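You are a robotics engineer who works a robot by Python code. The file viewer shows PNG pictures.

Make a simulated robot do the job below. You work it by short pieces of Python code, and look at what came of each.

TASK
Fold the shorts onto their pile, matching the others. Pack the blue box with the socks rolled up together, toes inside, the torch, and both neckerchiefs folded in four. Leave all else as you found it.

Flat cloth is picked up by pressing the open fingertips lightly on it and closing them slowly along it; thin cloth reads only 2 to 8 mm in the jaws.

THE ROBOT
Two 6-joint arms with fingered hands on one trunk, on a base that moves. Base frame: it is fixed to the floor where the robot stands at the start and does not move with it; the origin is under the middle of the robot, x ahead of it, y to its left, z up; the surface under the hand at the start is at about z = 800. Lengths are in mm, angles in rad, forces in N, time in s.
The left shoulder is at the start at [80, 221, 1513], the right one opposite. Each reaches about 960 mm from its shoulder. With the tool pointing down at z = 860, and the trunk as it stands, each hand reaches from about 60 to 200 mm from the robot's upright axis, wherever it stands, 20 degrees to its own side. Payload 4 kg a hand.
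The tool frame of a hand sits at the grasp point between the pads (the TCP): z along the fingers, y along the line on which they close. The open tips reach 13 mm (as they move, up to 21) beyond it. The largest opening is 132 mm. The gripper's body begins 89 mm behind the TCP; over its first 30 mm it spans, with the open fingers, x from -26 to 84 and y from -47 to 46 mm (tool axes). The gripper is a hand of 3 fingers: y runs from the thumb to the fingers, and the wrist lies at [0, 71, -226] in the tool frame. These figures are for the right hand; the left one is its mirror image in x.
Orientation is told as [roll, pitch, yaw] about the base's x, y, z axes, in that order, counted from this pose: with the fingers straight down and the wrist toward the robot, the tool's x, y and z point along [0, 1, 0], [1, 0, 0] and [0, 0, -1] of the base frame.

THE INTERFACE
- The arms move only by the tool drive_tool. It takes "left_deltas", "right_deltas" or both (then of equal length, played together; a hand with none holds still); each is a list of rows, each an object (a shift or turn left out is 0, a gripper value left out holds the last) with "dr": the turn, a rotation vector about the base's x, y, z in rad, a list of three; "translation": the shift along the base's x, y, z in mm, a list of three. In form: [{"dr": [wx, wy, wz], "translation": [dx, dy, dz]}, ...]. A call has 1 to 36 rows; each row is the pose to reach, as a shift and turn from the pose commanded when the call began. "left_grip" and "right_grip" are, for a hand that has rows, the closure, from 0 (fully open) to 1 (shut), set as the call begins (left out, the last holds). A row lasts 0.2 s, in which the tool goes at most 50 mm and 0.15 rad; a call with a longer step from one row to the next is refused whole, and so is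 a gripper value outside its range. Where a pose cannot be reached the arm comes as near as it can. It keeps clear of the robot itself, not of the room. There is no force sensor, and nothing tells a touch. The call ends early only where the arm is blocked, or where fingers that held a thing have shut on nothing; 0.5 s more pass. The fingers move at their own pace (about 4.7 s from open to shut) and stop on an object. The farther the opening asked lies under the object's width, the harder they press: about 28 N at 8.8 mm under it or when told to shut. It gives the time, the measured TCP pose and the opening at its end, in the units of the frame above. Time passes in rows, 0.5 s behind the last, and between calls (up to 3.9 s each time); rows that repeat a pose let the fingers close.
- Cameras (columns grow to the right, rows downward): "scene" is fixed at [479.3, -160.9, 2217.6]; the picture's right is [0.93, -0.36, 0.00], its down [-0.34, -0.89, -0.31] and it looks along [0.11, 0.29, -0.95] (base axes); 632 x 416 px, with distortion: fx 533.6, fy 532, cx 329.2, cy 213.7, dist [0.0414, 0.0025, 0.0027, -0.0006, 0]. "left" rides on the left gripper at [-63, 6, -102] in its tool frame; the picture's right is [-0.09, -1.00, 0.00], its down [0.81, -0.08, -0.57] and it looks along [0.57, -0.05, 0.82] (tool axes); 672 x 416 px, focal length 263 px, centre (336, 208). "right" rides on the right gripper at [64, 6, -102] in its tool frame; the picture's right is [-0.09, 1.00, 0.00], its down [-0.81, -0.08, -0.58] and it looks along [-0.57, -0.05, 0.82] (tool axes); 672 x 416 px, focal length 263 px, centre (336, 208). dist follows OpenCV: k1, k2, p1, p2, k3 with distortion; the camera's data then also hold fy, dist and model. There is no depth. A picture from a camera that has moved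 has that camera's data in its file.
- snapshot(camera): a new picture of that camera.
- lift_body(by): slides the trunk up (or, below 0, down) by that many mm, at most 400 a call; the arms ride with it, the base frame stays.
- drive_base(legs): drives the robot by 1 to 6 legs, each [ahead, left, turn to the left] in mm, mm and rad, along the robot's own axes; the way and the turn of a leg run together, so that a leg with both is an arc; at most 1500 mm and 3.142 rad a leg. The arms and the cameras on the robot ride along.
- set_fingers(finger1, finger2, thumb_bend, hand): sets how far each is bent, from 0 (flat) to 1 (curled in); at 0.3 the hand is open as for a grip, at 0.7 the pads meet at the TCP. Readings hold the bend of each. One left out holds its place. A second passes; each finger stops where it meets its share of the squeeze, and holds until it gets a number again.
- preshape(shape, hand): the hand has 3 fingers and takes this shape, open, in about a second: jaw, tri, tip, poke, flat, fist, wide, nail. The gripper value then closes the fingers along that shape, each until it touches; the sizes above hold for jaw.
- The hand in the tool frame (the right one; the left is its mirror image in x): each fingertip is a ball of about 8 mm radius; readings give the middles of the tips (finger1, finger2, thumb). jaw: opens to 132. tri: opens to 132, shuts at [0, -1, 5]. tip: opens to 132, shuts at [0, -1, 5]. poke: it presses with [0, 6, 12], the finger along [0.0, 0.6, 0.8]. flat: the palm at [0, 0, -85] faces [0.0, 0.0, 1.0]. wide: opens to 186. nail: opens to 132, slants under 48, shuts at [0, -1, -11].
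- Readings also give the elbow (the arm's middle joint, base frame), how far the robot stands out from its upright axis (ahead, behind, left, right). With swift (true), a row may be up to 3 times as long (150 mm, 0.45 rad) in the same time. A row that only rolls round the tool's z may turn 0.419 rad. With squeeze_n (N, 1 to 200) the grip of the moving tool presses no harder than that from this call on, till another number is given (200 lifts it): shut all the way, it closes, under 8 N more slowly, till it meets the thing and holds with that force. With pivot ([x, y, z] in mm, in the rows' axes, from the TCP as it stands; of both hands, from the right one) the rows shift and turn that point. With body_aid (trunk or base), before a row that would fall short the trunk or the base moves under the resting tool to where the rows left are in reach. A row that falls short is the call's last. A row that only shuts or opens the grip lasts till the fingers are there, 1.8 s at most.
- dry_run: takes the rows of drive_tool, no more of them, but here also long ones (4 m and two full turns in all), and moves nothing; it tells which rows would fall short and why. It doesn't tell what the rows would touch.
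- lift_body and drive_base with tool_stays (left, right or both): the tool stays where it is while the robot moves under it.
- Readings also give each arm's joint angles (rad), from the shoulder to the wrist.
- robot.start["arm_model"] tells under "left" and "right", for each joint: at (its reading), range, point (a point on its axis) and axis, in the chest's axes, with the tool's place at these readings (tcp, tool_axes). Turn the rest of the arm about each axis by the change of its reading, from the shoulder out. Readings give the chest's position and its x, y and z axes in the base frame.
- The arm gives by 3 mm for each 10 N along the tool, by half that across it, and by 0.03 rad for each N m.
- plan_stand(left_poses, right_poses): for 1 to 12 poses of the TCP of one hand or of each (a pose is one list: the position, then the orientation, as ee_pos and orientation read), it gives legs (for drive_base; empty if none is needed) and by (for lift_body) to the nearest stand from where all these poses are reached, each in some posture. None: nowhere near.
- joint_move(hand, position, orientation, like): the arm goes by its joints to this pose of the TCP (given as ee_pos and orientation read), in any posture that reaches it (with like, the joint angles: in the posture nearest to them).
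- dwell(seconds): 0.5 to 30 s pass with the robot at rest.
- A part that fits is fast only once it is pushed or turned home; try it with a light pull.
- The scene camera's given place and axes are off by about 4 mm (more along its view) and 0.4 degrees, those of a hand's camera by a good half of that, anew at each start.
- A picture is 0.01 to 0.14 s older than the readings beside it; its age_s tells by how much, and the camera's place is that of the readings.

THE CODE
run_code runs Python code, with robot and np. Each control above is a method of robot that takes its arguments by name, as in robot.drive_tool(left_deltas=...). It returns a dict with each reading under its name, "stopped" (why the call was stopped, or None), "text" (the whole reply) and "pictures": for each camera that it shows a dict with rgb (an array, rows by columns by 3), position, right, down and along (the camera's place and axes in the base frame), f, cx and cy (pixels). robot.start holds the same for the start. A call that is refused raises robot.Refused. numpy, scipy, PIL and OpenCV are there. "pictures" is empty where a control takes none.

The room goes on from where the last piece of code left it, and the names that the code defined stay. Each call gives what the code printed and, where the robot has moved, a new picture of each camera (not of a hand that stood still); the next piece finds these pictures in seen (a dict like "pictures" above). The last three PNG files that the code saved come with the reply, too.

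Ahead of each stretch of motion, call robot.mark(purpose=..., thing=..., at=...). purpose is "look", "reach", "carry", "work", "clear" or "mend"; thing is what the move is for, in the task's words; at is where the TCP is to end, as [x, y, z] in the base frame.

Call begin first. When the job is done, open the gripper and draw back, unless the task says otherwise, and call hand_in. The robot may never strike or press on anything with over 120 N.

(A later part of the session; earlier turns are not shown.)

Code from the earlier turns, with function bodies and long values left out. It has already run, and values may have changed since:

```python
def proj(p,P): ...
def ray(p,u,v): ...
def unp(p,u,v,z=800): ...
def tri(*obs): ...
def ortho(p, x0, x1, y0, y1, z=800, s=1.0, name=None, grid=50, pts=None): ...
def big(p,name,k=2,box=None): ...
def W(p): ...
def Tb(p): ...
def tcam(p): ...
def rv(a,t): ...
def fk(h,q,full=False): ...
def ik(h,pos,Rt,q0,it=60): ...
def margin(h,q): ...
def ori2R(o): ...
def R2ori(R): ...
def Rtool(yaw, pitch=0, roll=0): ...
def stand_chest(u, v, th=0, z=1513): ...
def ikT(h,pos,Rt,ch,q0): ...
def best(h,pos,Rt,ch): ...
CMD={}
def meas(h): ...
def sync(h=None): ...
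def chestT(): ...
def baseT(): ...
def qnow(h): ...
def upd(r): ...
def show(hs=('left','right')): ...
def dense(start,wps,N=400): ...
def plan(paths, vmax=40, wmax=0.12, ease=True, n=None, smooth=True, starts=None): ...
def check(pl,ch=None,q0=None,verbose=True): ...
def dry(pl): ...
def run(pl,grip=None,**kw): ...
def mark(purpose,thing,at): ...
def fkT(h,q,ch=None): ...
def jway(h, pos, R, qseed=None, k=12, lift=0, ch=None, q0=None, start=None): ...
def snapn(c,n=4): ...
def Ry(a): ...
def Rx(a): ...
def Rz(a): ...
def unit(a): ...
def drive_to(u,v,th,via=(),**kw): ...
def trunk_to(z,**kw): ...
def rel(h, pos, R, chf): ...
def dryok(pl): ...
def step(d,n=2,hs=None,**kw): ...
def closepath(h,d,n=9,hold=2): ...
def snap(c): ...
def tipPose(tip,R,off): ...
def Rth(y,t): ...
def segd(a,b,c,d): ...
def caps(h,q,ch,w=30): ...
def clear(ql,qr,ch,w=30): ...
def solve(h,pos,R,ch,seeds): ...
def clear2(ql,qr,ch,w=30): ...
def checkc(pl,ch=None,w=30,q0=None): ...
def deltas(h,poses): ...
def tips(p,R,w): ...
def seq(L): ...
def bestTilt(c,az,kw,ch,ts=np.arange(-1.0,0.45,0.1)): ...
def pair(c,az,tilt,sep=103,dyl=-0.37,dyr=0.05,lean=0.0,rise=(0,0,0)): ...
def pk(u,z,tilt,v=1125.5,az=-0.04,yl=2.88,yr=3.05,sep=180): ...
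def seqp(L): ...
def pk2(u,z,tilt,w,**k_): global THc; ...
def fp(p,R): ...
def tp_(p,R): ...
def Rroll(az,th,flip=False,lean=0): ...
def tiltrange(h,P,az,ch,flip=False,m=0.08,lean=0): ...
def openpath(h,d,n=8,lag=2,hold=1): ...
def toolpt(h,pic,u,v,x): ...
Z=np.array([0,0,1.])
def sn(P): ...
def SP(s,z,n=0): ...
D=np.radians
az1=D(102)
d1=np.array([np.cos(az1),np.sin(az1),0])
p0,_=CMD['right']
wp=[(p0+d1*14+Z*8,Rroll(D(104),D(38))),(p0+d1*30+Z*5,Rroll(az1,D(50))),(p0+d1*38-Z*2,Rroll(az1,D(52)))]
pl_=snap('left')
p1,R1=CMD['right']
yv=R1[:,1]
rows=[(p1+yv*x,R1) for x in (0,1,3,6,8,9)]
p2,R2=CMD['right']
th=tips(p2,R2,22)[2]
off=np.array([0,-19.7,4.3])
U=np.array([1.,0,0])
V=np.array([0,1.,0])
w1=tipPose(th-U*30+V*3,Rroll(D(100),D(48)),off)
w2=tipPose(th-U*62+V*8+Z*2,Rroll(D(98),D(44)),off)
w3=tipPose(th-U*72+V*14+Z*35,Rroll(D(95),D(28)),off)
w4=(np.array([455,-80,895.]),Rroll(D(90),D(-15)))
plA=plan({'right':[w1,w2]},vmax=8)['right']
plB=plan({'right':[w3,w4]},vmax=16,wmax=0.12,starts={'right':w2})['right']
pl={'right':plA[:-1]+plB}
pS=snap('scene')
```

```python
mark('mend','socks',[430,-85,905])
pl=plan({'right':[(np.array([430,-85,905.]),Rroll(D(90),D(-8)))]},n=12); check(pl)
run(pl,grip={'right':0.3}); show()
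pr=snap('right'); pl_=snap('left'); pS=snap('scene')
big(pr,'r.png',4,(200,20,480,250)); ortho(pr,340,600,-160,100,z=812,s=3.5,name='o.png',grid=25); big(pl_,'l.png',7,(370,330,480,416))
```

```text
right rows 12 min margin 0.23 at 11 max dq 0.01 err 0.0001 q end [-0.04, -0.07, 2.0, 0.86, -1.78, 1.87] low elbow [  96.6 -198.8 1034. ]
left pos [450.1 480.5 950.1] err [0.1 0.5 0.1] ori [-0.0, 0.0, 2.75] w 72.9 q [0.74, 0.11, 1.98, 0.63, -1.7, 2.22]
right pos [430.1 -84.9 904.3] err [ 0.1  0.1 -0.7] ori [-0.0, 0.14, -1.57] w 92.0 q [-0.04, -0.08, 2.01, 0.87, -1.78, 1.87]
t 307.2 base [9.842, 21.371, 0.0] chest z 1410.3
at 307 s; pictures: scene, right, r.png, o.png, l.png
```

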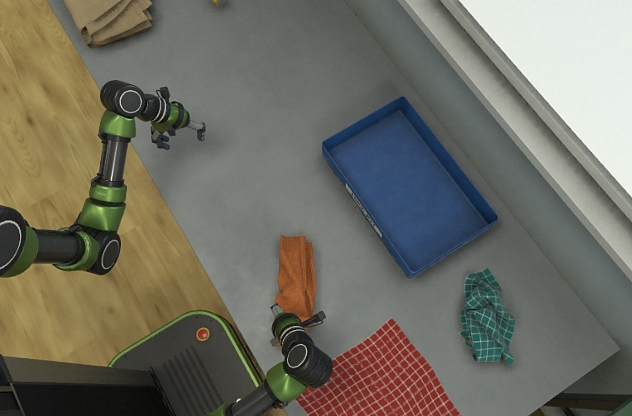

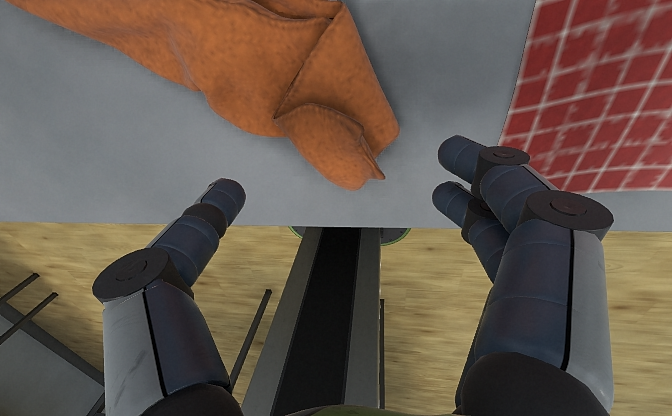

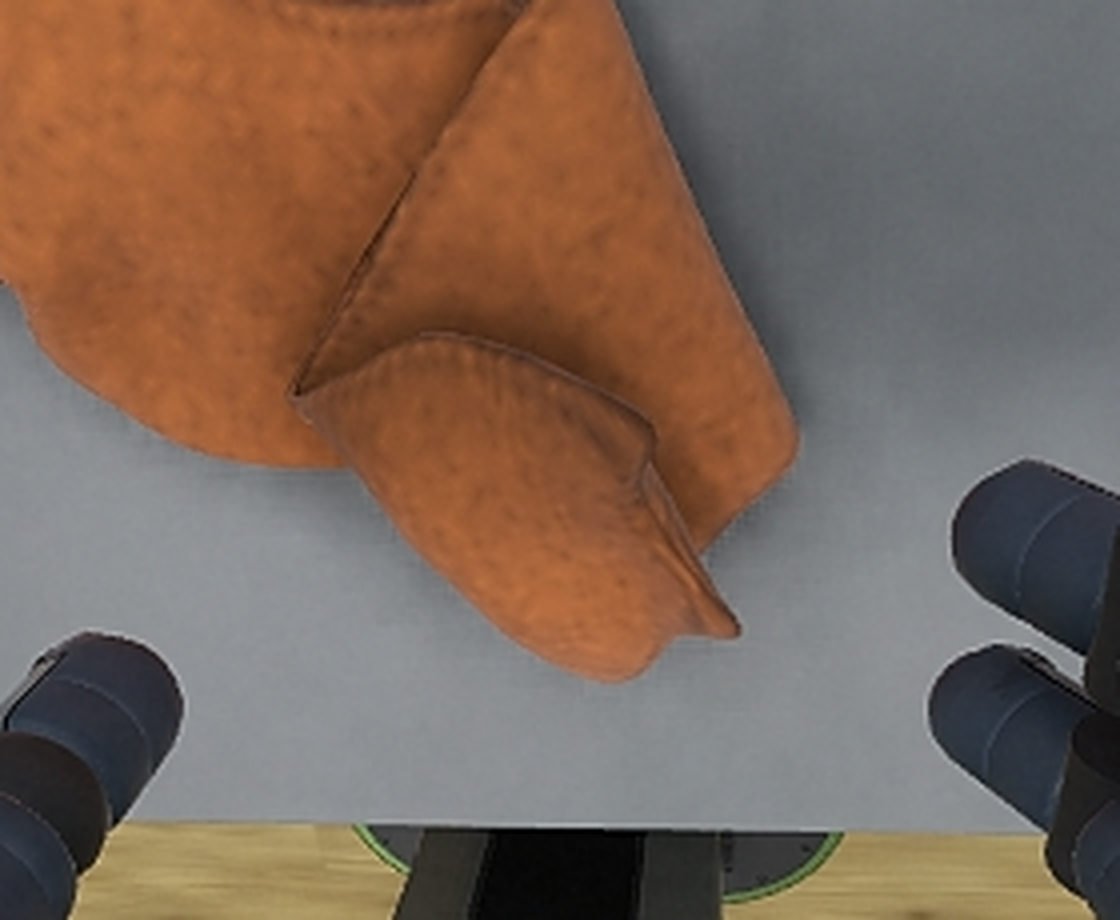

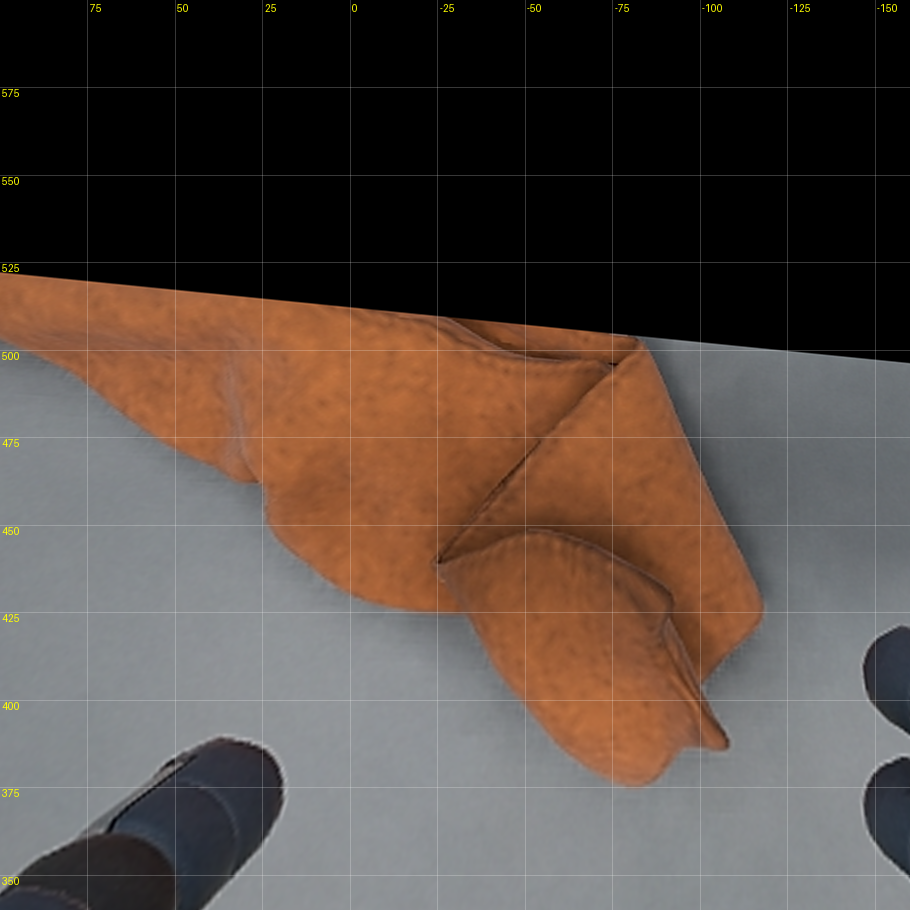

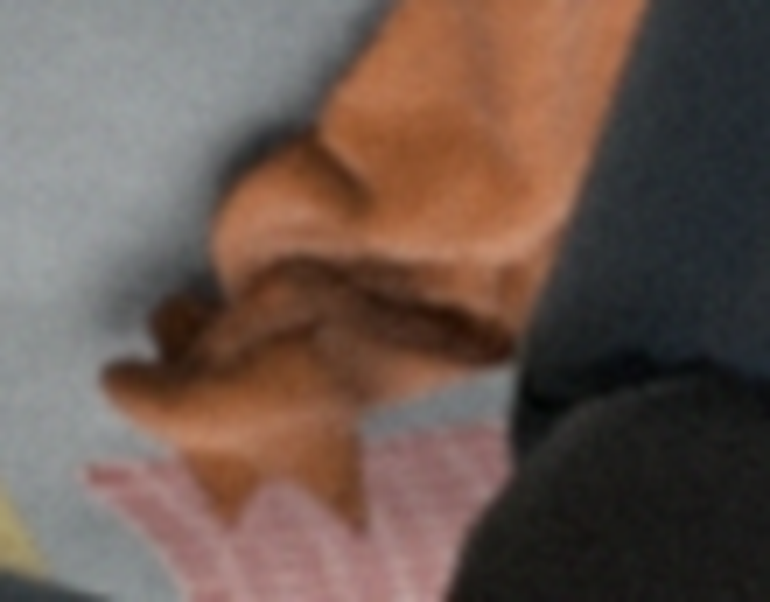

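```python
print('spike1',tri((pr,385,178),(pl_,403.3,405.4)))
print('spike2',tri((pr,361,139),(pl_,421.7,406.1)))
print('corner',tri((pr,354,190),(pl_,385,384)))
print('nose in',tri((pr,274,118),(pl_,413,368)))
print('fold in',tri((pr,343,3),(pl_,443,380)))
print('corner scene',tri((pr,354,190),(pS,276,345)))
big(pS,'s.png',8,(255,290,345,370))
for uv in[(274,118),(354,190),(399,130),(343,3),(312,162)]: print(uv,[unp(pr,*uv,z).round(0) for z in(805,815,830)])
```

```text
spike1 (array([ 409.5, -107.8,  847.4]), [4.062520271042667, 1.364494669137534])
spike2 (array([443.2, -93.6, 857.2]), [9.547738213991977, 2.7063058021874746])
corner (array([381.2, -82.9, 815. ]), [4.139719946549244, 1.7160077975955375])
nose in (array([445.4, -27.1, 815.2]), [7.3372577998093576, 2.599838598745949])
fold in (array([501.6, -83.9, 819.5]), [0.8292750452799798, 0.16434475050881264])
corner scene (array([380.4, -87.4, 819.8]), [4.665471071464219, 1.4954567137975296])
(274, 118) [array([437., -23., 805.]), array([440., -27., 815.]), array([444., -33., 830.])]
(354, 190) [array([371., -82., 805.]), array([377., -83., 815.]), array([386., -85., 830.])]
(399, 130) [array([ 424., -118.,  805.]), array([ 427., -118.,  815.]), array([ 432., -117.,  830.])]
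(343, 3) [array([503., -82., 805.]), array([502., -83., 815.]), array([502., -85., 830.])]
(312, 162) [array([399., -48., 805.]), array([404., -50., 815.]), array([411., -55., 830.])]
at 307 s; pictures: s.png
```

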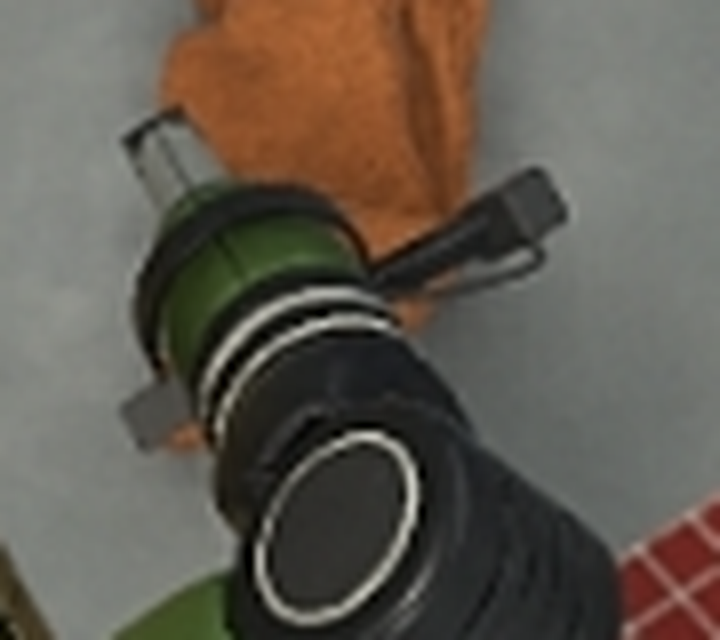

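```python
def thoff(w): return np.array([0,-w/2-8.7,4.3])
def foff(w): return np.array([0,w/2+7.5,5.3])
Rg=Rroll(D(128),D(-6)); w0=58; thT=np.array([402,-55,836.])
pg,_=tipPose(thT,Rg,thoff(w0)); print(pg,tips(pg,Rg,w0))
dd=np.array([np.cos(D(128)),np.sin(D(128)),0])
pl=plan({'right':[(pg+Z*42-dd*4,Rg),(pg+Z*15-dd*3,Rg),(pg,Rg)]},vmax=14,wmax=0.1); check(pl); assert dryok(pl)
mark('mend','socks',pg)
run(pl,grip={'right':1-w0/132}); show()
pr=snap('right'); big(pr,'r.png',2.5,(130,20,560,330)); big(snap('left'),'l.png',7,(370,330,480,416))
```

```text
[425.4 -84.9 836.3] [[ 456.8 -105.7  827.2]
 [ 437.9 -120.5  827.2]
 [ 402.   -55.   836. ]]
right rows 12 min margin -0.16 at 7 max dq 0.08 err 0.0002 q end [-0.1, 0.05, 1.68, 0.77, -2.08, 1.27] low elbow [ 100.1 -198.7 1034.2]
right hand would fall short: row 6, 7, 8, 9, 10, 11, 12 (row 6: joint 5 at its end (1 is at the shoulder); short by 5.0 mm and 0.122 rad; the last pose is in reach with the trunk moved by 50.0 mm; with body_aid the robot looks for a place from which the rows are in reach)
right fingertips at the last pose, as now bent (base frame): [[482.0, -24.0, 825.0], [467.0, -42.0, 825.0], [392.0, 37.0, 838.0]]
Traceback (most recent call last):
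  File "code113", line 6, in <module>
    pl=plan({'right':[(pg+Z*42-dd*4,Rg),(pg+Z*15-dd*3,Rg),(pg,Rg)]},vmax=14,wmax=0.1); check(pl); assert dryok(pl)
                                                                                                         ~~~~~^^^^
AssertionError
at 307 s; pictures: scene
```

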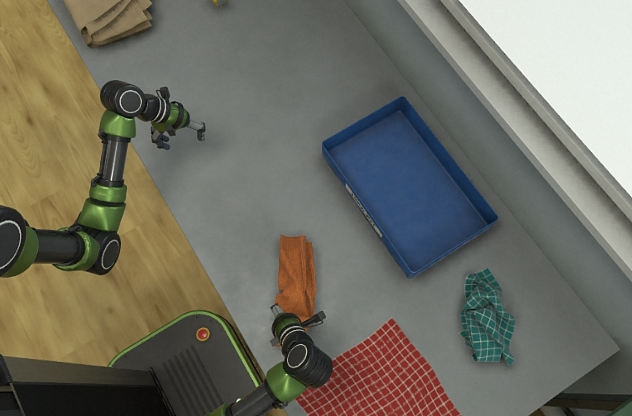

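```python
seq=(([425,-85,860],128),([462,-160,840],90),([462,-100,835],90),([468,-30,840],78),([500,40,845],58),([550,120,850],58))
for (u,v,th,z) in [(10,21,0,1410),(10,21,0,1460),(10,21,0,1510),(-50,21,0,1410),(-50,21,0,1450),(-40,-40,0,1420),(-40,70,0,1420),(-80,21,0,1410)]:
    ch=stand_chest(u,v,th,z)
    print((u,v,th,z),[tiltrange('right',np.array(P,float),D(az),ch,m=0.04) for P,az in seq])
```

```text
(10, 21, 0, 1410) [None, (-40, 90), (-60, 90), (-85, 75), (-90, 55), (-85, 35)]
(10, 21, 0, 1460) [None, (-45, 90), (-60, 80), (-75, 65), (-80, 50), (-75, 30)]
(10, 21, 0, 1510) [(-10, 90), (-50, 80), (-55, 70), (-65, 60), (-70, 40), (-65, 20)]
(-50, 21, 0, 1410) [None, (-50, 90), (-65, 85), (-80, 65), (-85, 45), (-80, 25)]
(-50, 21, 0, 1450) [None, (-55, 85), (-60, 75), (-70, 60), (-75, 40), (-70, 20)]
(-40, -40, 0, 1420) [None, (-60, 85), (-70, 75), (-80, 55), (-85, 35), (-75, 15)]
(-40, 70, 0, 1420) [None, (-35, 90), (-50, 90), (-75, 70), (-85, 50), (-80, 30)]
(-80, 21, 0, 1410) [None, (-55, 85), (-60, 75), (-75, 60), (-80, 40), (-75, 20)]
at 307 s; pictures: none, as the robot has not moved
```

```python
for az,ln in((128,-10),(122,-10),(122,-14),(118,-12)):
    Rg=Rroll(D(az),D(-6),lean=D(ln)); pg,_=tipPose(thT,Rg,thoff(w0))
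    print(az,ln,[round(best('right',pg+Z*dz,Rg,chestT())[0],2) for dz in(0,40)],tips(pg,Rg,w0).round(0).tolist())
Rg=Rroll(D(122),D(-5),lean=D(-12)); pg,_=tipPose(thT+[1,0,0],Rg,thoff(w0)); dd=np.array([np.cos(D(122)),np.sin(D(122)),0])
pl=plan({'right':[(pg+Z*42-dd*4,Rg),(pg+Z*15-dd*3,Rg),(pg,Rg)]},vmax=14,wmax=0.1); check(pl); assert dryok(pl)
mark('mend','socks',pg)
run(pl,grip={'right':1-w0/132}); show()
pr=snap('right'); big(pr,'r.png',2.5,(130,20,560,330)); big(snap('left'),'l.png',7,(370,330,480,416))
```

```text
128 -10 [0.01, -0.06] [[457.0, -106.0, 829.0], [438.0, -120.0, 825.0], [402.0, -55.0, 836.0]]
122 -10 [0.08, 0.0] [[451.0, -111.0, 829.0], [431.0, -123.0, 825.0], [402.0, -55.0, 836.0]]
122 -14 [0.12, 0.04] [[451.0, -111.0, 830.0], [431.0, -123.0, 824.0], [402.0, -55.0, 836.0]]
118 -12 [0.15, 0.07] [[447.0, -115.0, 830.0], [426.0, -125.0, 825.0], [402.0, -55.0, 836.0]]
right rows 11 min margin 0.02 at 6 max dq 0.10 err 0.0002 q end [-0.03, -0.1, 1.83, 0.82, -1.9, 1.18] low elbow [  86.4 -199.2 1033.8]
left pos [450.2 480.4 950.1] err [0.2 0.4 0.1] ori [-0.0, 0.0, 2.75] w 72.9 q [0.74, 0.11, 1.98, 0.63, -1.7, 2.22]
right pos [422.5 -88.2 836.2] err [ 0.2 -0.6 -0.7] ori [0.21, 0.09, -1.01] w 57.5 q [-0.03, -0.11, 1.84, 0.82, -1.91, 1.18]
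t 309.8 base [9.842, 21.371, 0.0] chest z 1410.3
at 310 s; pictures: scene, right, r.png, l.png
```

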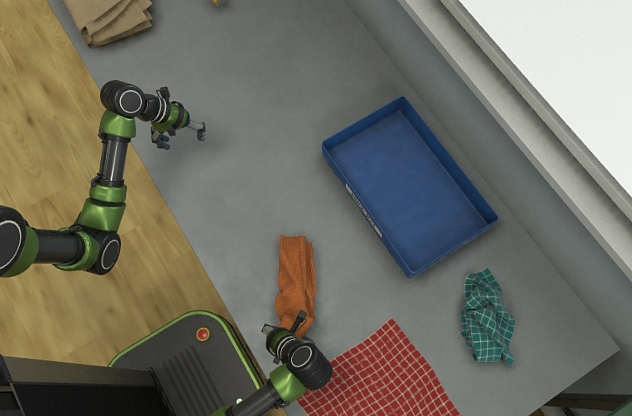

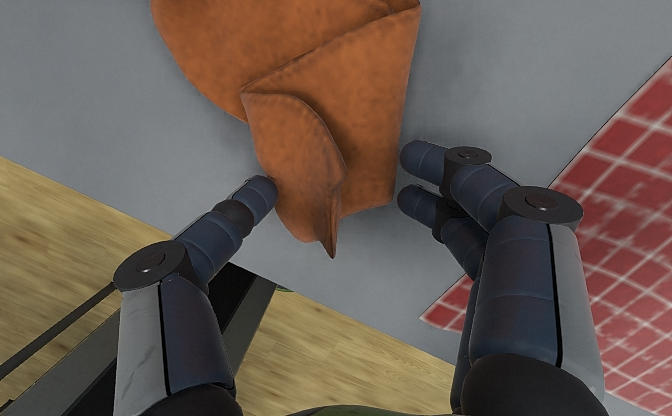

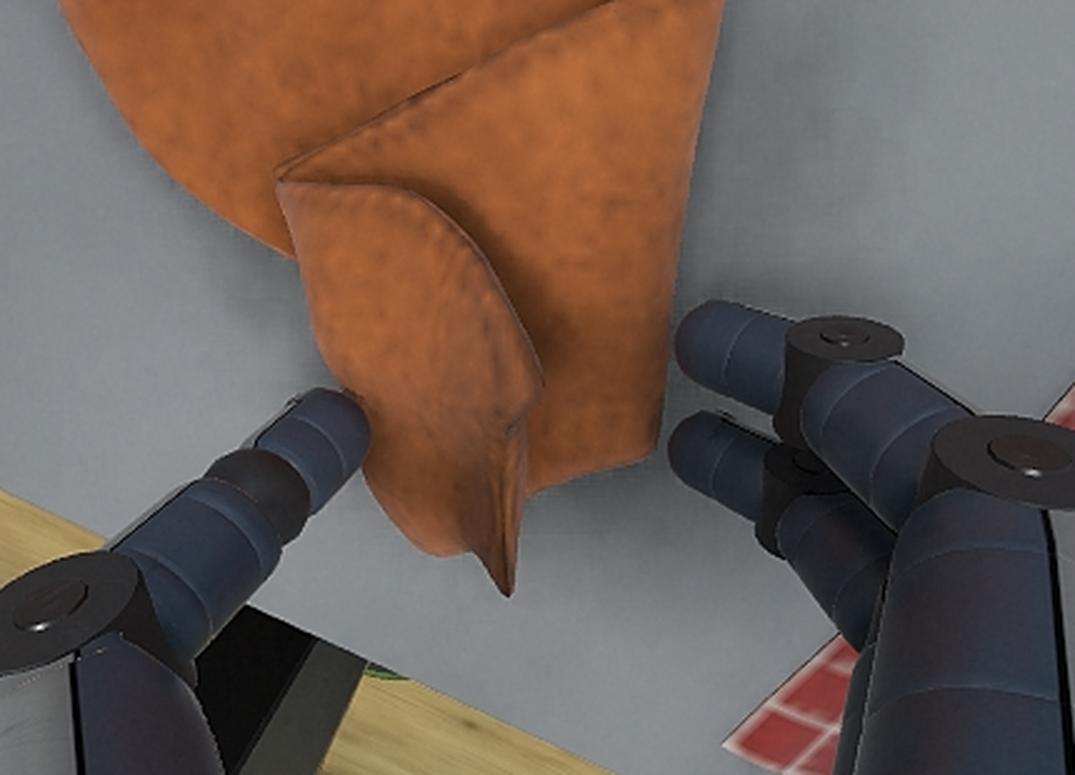

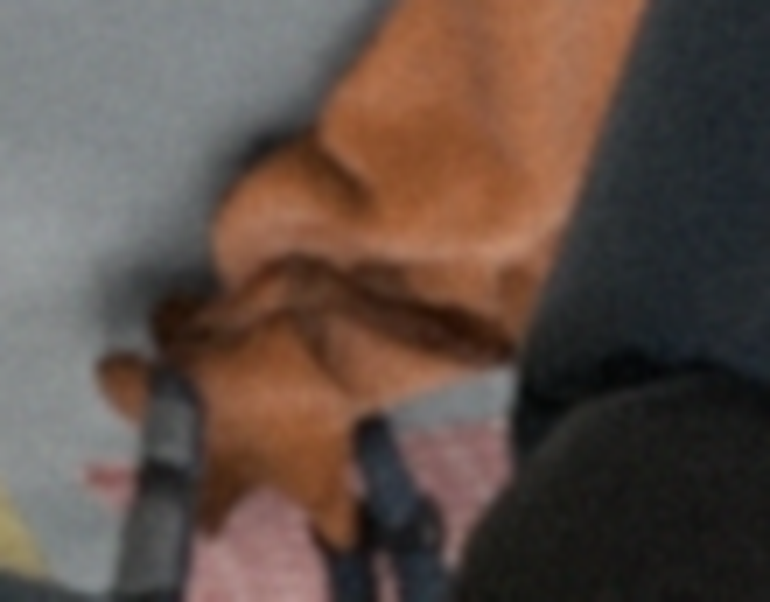

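```python
yv=Rg[:,1]
run({'right':closepath('right',-yv*27-Z*1.5,n=10,hold=2)},grip={'right':1}); show()
pr=snap('right'); big(pr,'r.png',3,(180,20,520,300))
```

```text
left pos [450.2 480.5 950.1] err [0.2 0.5 0.1] ori [-0.0, 0.0, 2.75] w 72.9 q [0.74, 0.11, 1.98, 0.63, -1.7, 2.22]
right pos [408.1 -65.2 837. ] err [ 0.  -0.3 -0.8] ori [0.21, 0.09, -1.01] w 0.0 q [-0.1, -0.14, 1.87, 0.82, -1.86, 1.24]
t 313.0 base [9.842, 21.371, 0.0] chest z 1410.3
at 313 s; pictures: scene, right, r.png
```

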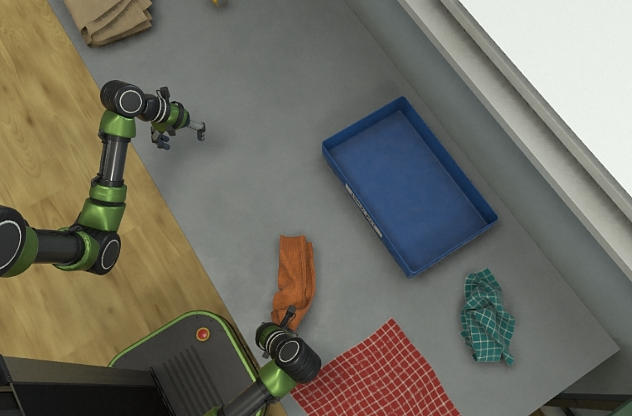

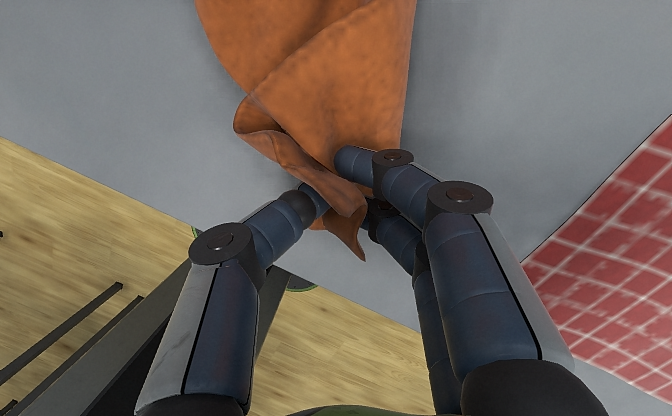

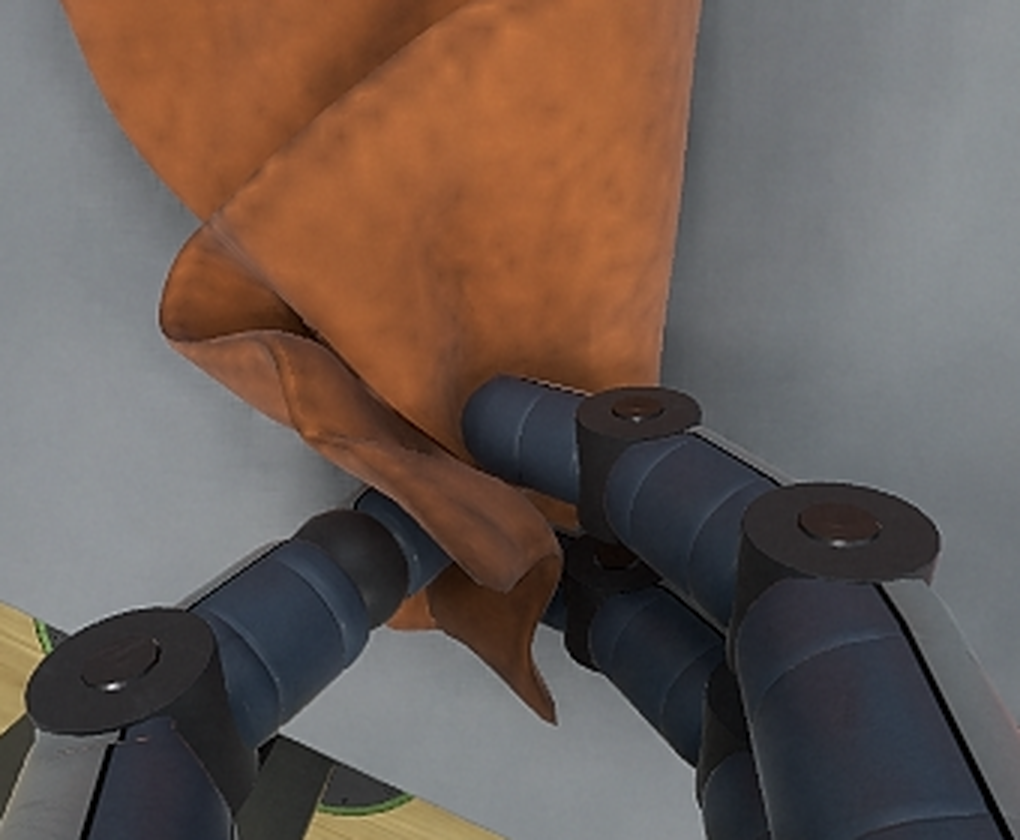

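```python
wp=[(np.array([420,-82,868.]),Rroll(D(113),D(0),lean=D(-10))),(np.array([443,-128,882.]),Rroll(D(98),D(4),lean=D(-5))),(np.array([452,-172,858.]),Rroll(D(90),D(6),lean=D(-2)))]
pl=plan({'right':wp},vmax=12,wmax=0.1); check(pl); assert dryok(pl)
mark('mend','socks',wp[-1][0])
run(pl); show()
pS=snap('scene'); ortho(pS,360,640,-220,200,z=810,s=2.5,name='o.png'); pr=snap('right'); big(pr,'r.png',2.5,(100,0,520,320)); big(snap('left'),'l.png',7,(370,330,480,416))
```

```text
right rows 14 min margin 0.16 at 0 max dq 0.06 err 0.0001 q end [0.05, -0.05, 1.89, 0.61, -1.8, 1.66] low elbow [  83.8 -199.3 1033.9]
left pos [450.2 480.4 950.1] err [0.2 0.4 0.1] ori [-0.0, 0.0, 2.75] w 72.9 q [0.74, 0.11, 1.98, 0.63, -1.7, 2.22]
right pos [ 452.4 -172.2  857.6] err [ 0.4 -0.2 -0.4] ori [0.03, -0.1, -1.57] w 0.0 q [0.05, -0.06, 1.91, 0.61, -1.8, 1.66]
t 316.4 base [9.842, 21.371, 0.0] chest z 1410.3
at 316 s; pictures: scene, right, o.png, r.png, l.png
```

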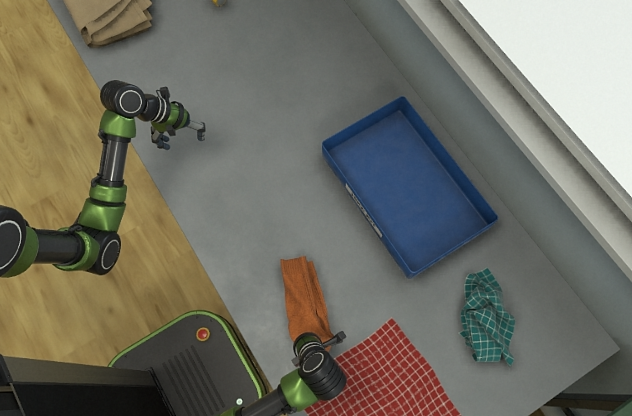

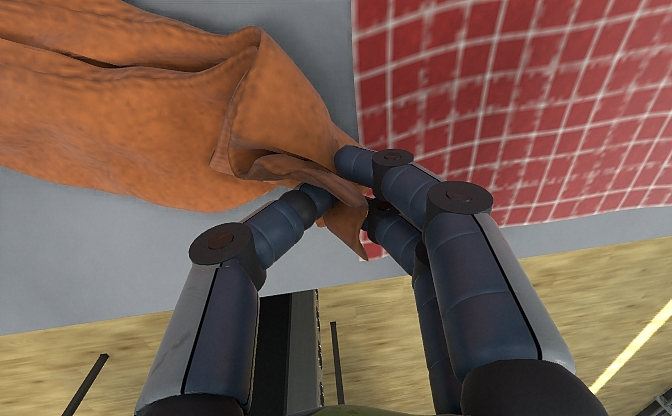

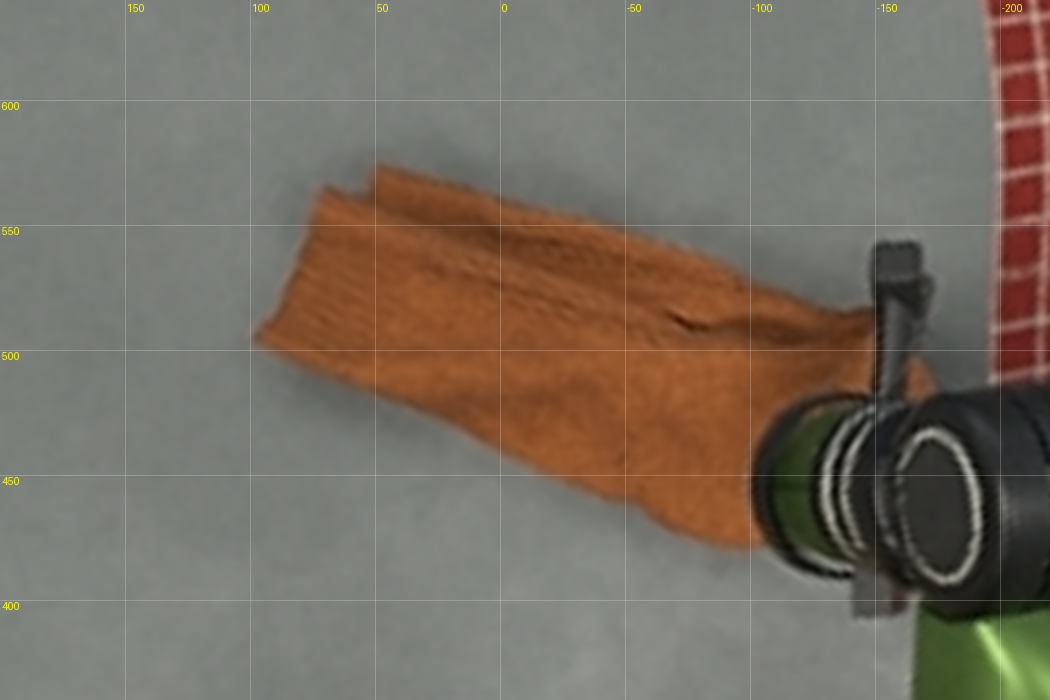

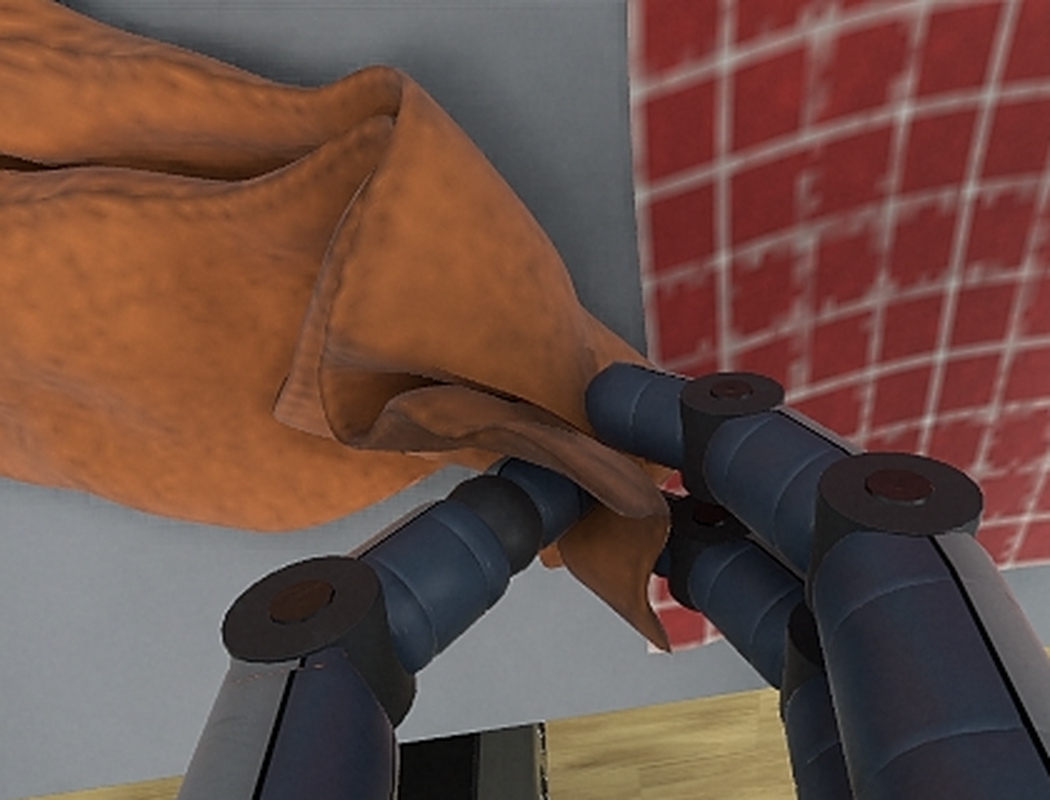

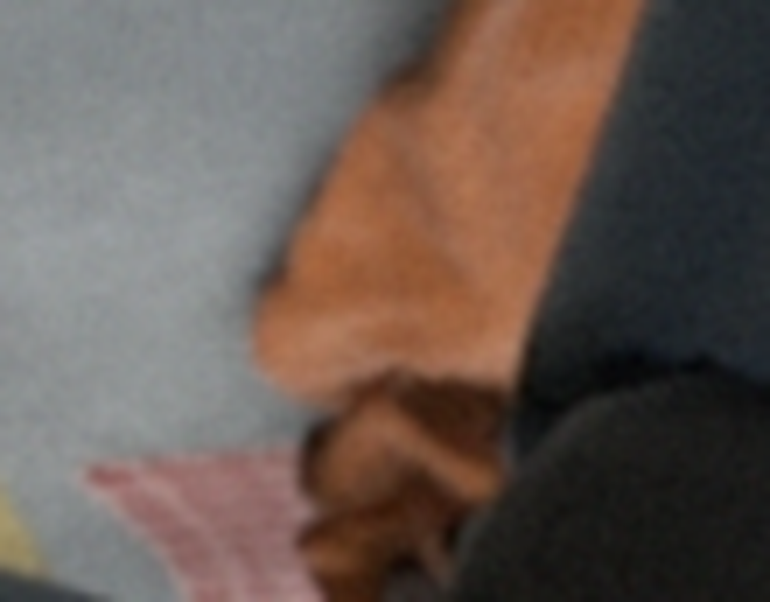

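```python
RLp=Rtool(2.85); pLp=np.array([528,38,817.0])
pL,RL=CMD['left']
pl=plan({'left':[(np.array([505,180,915.]),RLp),(pLp+[0,8,45],RLp),(pLp+[0,0,10],RLp)]},vmax=38)
pl['left']+= [(pLp+[0,0,4],RLp),(pLp,RLp)]
check(pl); checkc({'left':pl['left'],'right':[CMD['right']]*len(pl['left'])}); assert dryok(pl)
mark('mend','socks',pLp)
run(pl,grip={'left':0.88}); show()
big(snap('left'),'l.png',1.5)
```

```text
left rows 17 min margin -0.34 at 16 max dq 0.11 err 0.0002 q end [-0.45, 0.09, 1.59, -0.13, -1.0, 3.34] low elbow [ 103.8  244.2 1034.1]
clear (117, 'hand', 'th1', 15)
left hand would fall short: row 10, 11, 12, 13, 14, 15, 16, 17 (row 10: joint 6 at its end (1 is at the shoulder); short by 14.0 mm and 0.017 rad; another posture of the arm reaches the last pose; with body_aid the robot looks for a place from which the rows are in reach)
left fingertips at the last pose, as now bent (base frame): [[467.0, 159.0, 811.0], [465.0, 135.0, 812.0], [556.0, 139.0, 813.0]]
Traceback (most recent call last):
  File "code118", line 5, in <module>
    check(pl); checkc({'left':pl['left'],'right':[CMD['right']]*len(pl['left'])}); assert dryok(pl)
                                                                                          ~~~~~^^^^
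AssertionError
at 316 s; pictures: scene
```

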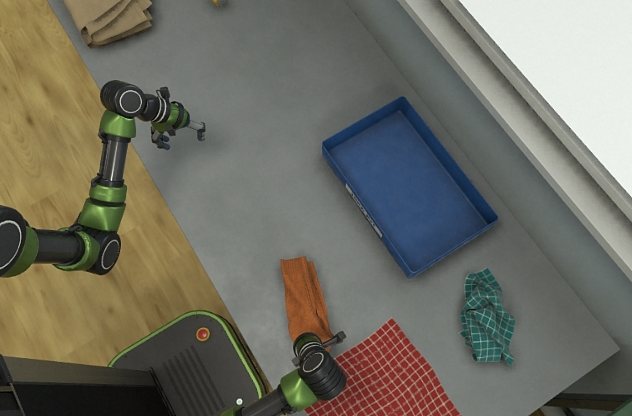

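```python
RLp=Rtool(2.2)
pl=plan({'left':[(np.array([505,180,915.]),Rtool(2.35)),(pLp+[0,8,45],RLp),(pLp+[0,0,10],RLp)]},vmax=38)
pl['left']+= [(pLp+[0,0,4],RLp),(pLp,RLp)]
check(pl); checkc({'left':pl['left'],'right':[CMD['right']]*len(pl['left'])}); assert dryok(pl)
mark('mend','socks',pLp)
run(pl,grip={'left':0.88}); show()
big(snap('left'),'l.png',1.5)
```

```text
left rows 17 min margin 0.31 at 0 max dq 0.10 err 0.0001 q end [-0.35, 0.12, 1.56, 0.41, -1.11, 2.48] low elbow [ 118.5  247.8 1035.1]
clear (117, 'hand', 'th1', 16)
left pos [528.3  37.  818.2] err [ 0.3 -1.   1.2] ori [-0.0, 0.0, 2.2] w 15.9 q [-0.35, 0.11, 1.58, 0.4, -1.11, 2.48]
right pos [ 452.2 -173.1  857.4] err [ 0.2 -1.1 -0.6] ori [0.04, -0.1, -1.57] w 0.0 q [0.05, -0.06, 1.91, 0.61, -1.8, 1.66]
t 320.4 base [9.842, 21.371, 0.0] chest z 1410.3
at 320 s; pictures: scene, left, l.png
```

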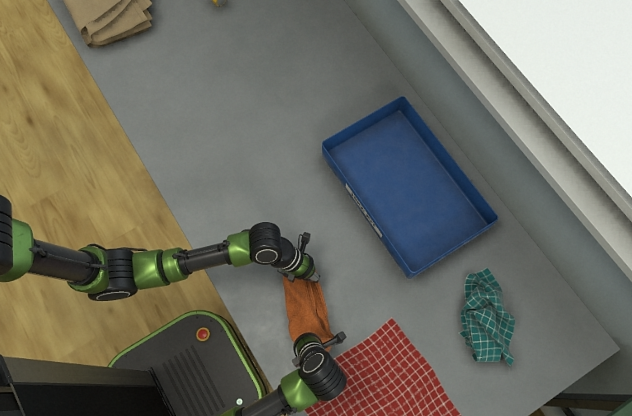

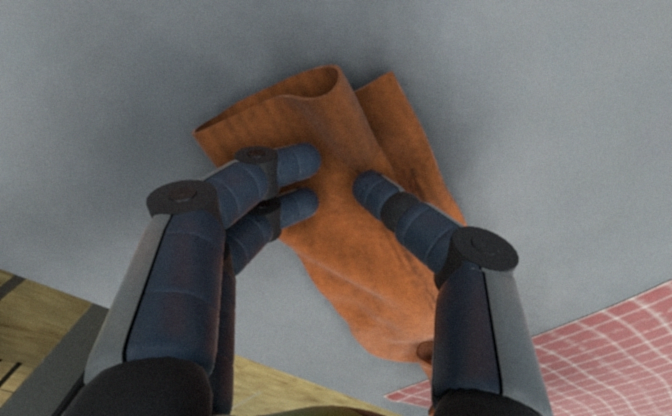

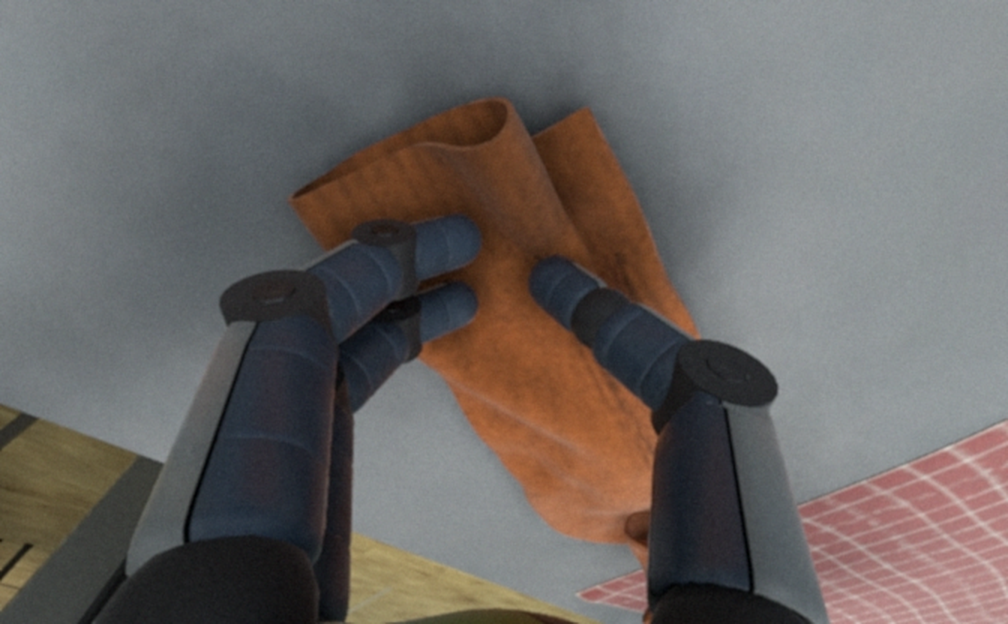

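```python
pl=plan({'left':[(pLp+[0,70,-0.3],RLp),(pLp+[0,140,-0.3],RLp)],'right':[(np.array([455,-150,856.]),Rroll(D(82),D(4))),(np.array([458,-112,845.]),Rroll(D(72),D(4)))]},vmax=12)
check(pl); assert dryok(pl)
mark('mend','socks',pLp+[0,140,0])
run(pl); show()
pS=snap('scene'); ortho(pS,360,640,-220,260,z=810,s=2.3,name='o.png'); pr=snap('right'); big(pr,'r.png',2.5,(100,0,520,320)); big(snap('left'),'l.png',1.5)
```

```text
left rows 14 min margin 0.54 at 0 max dq 0.03 err 0.0001 q end [-0.01, 0.05, 1.64, 0.57, -1.28, 2.16] low elbow [ 142.3  240.6 1038.1]
right rows 14 min margin 0.21 at 0 max dq 0.04 err 0.0002 q end [-0.1, -0.06, 1.86, 0.57, -1.52, 2.04] low elbow [ 101.1 -198.6 1034. ]
left pos [528.8 177.2 817.5] err [ 0.8 -0.8  0.8] ori [-0.0, 0.0, 2.2] w 16.4 q [-0.02, 0.04, 1.67, 0.57, -1.28, 2.17]
right pos [ 458.6 -112.3  843.9] err [ 0.6 -0.3 -1.1] ori [-0.0, -0.07, -1.88] w 0.0 q [-0.1, -0.07, 1.87, 0.57, -1.53, 2.04]
t 323.8 base [9.842, 21.371, 0.0] chest z 1410.3
at 324 s; pictures: scene, right, left, o.png, r.png, l.png
```

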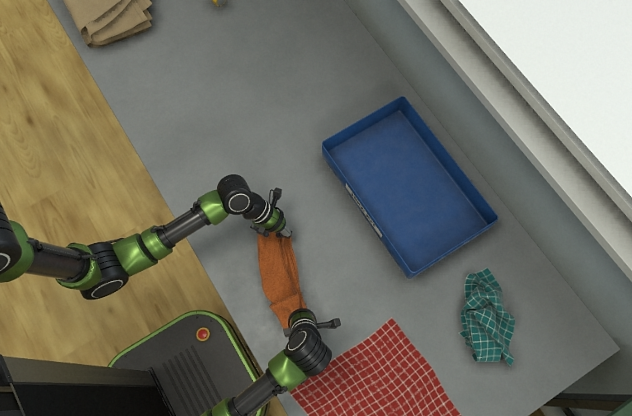

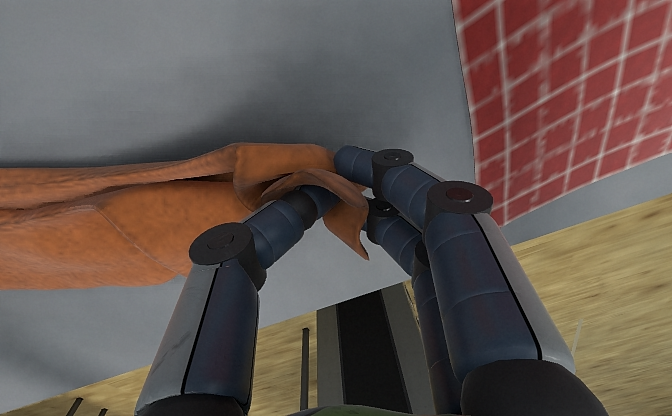

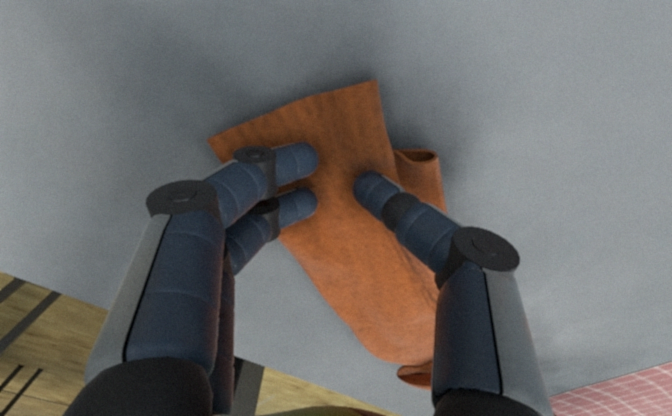

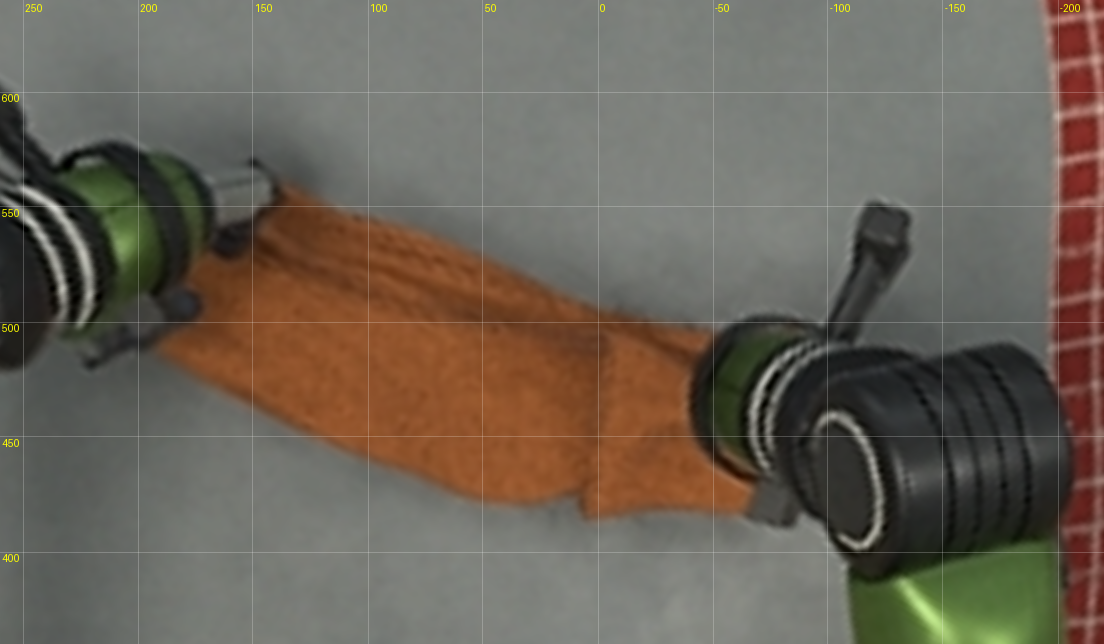

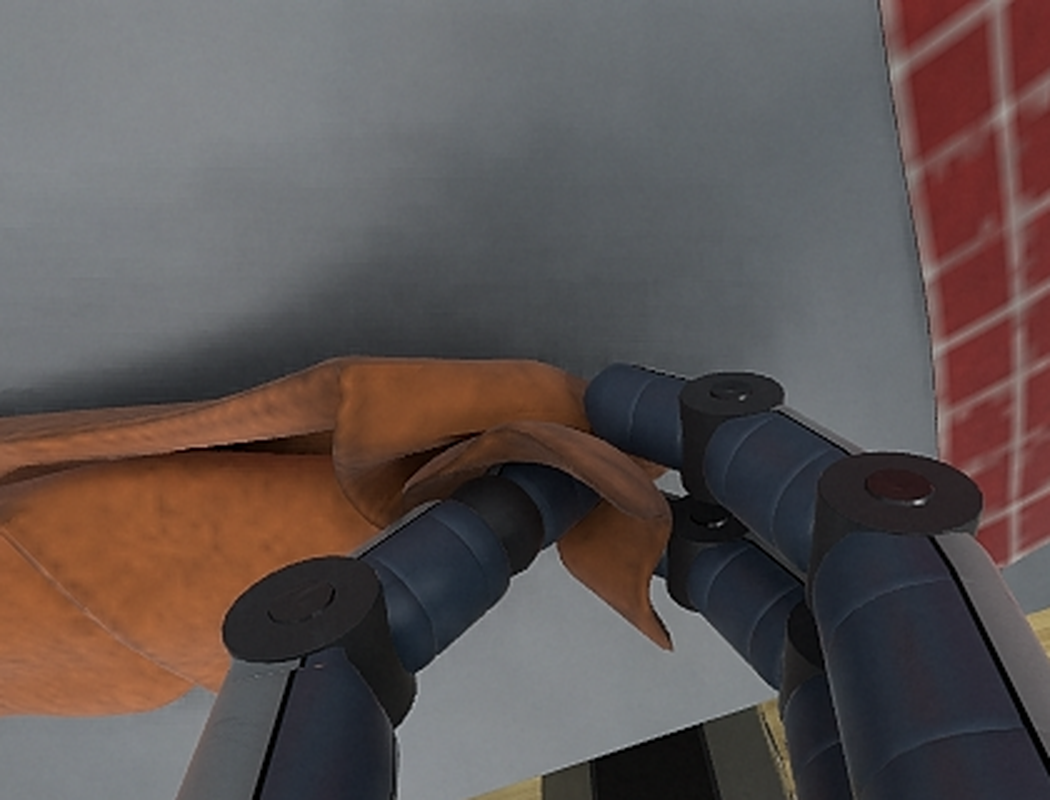

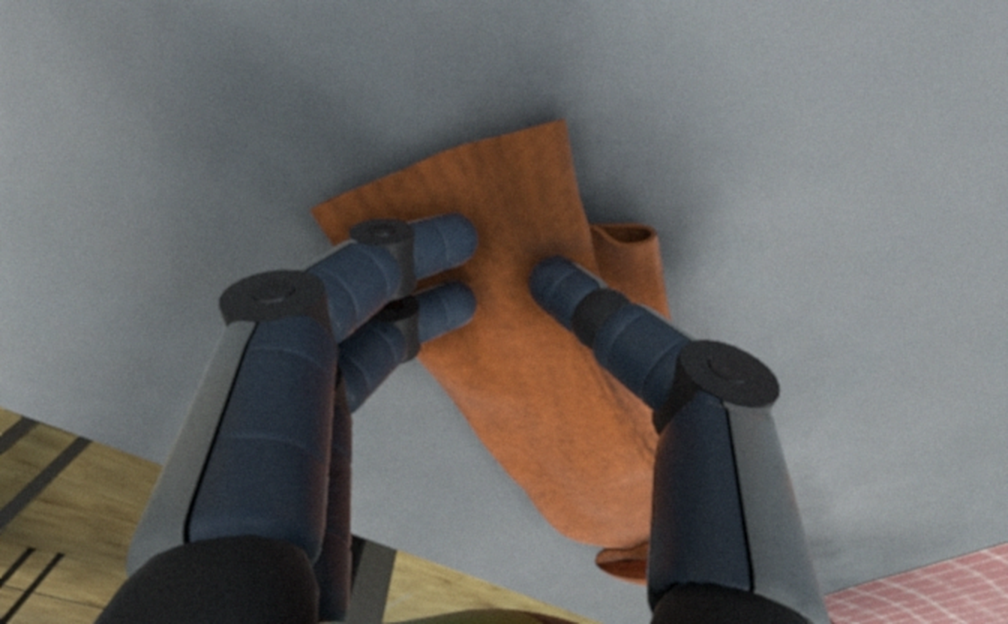

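```python
wp=[(np.array([455,-98,860.]),Rroll(D(76),D(10))),(np.array([452,-60,872.]),Rroll(D(82),D(24))),(np.array([450,-28,856.]),Rroll(D(84),D(34))),(np.array([450,-16,843.]),Rroll(D(84),D(36)))]
pl=plan({'right':wp},vmax=11,wmax=0.1); check(pl); checkc({'right':pl['right'],'left':[CMD['left']]*len(pl['right'])}); assert dryok(pl)
mark('work','socks',wp[-1][0])
run(pl); show()
pS=snap('scene'); ortho(pS,360,640,-220,260,z=815,s=2.3,name='o.png'); pr=snap('right'); big(pr,'r.png',2.5,(100,0,520,320)); big(snap('left'),'l.png',4,(300,280,560,416))
```

```text
right rows 13 min margin 0.28 at 7 max dq 0.06 err 0.0002 q end [-0.61, 0.19, 1.53, 0.05, -1.68, 2.29] low elbow [ 103.5 -197.7 1034.2]
clear (48, 'hand', 'hand', 12)
left pos [528.7 177.8 817.8] err [ 0.7 -0.2  1.1] ori [-0.0, 0.0, 2.2] w 16.0 q [-0.02, 0.04, 1.67, 0.56, -1.28, 2.17]
right pos [450.5 -16.  842.9] err [ 0.5 -0.  -0.1] ori [0.0, -0.62, -1.68] w 0.0 q [-0.61, 0.18, 1.56, 0.06, -1.69, 2.29]
t 326.8 base [9.842, 21.371, 0.0] chest z 1410.3
at 328 s; pictures: scene, right, o.png, r.png, l.png
```

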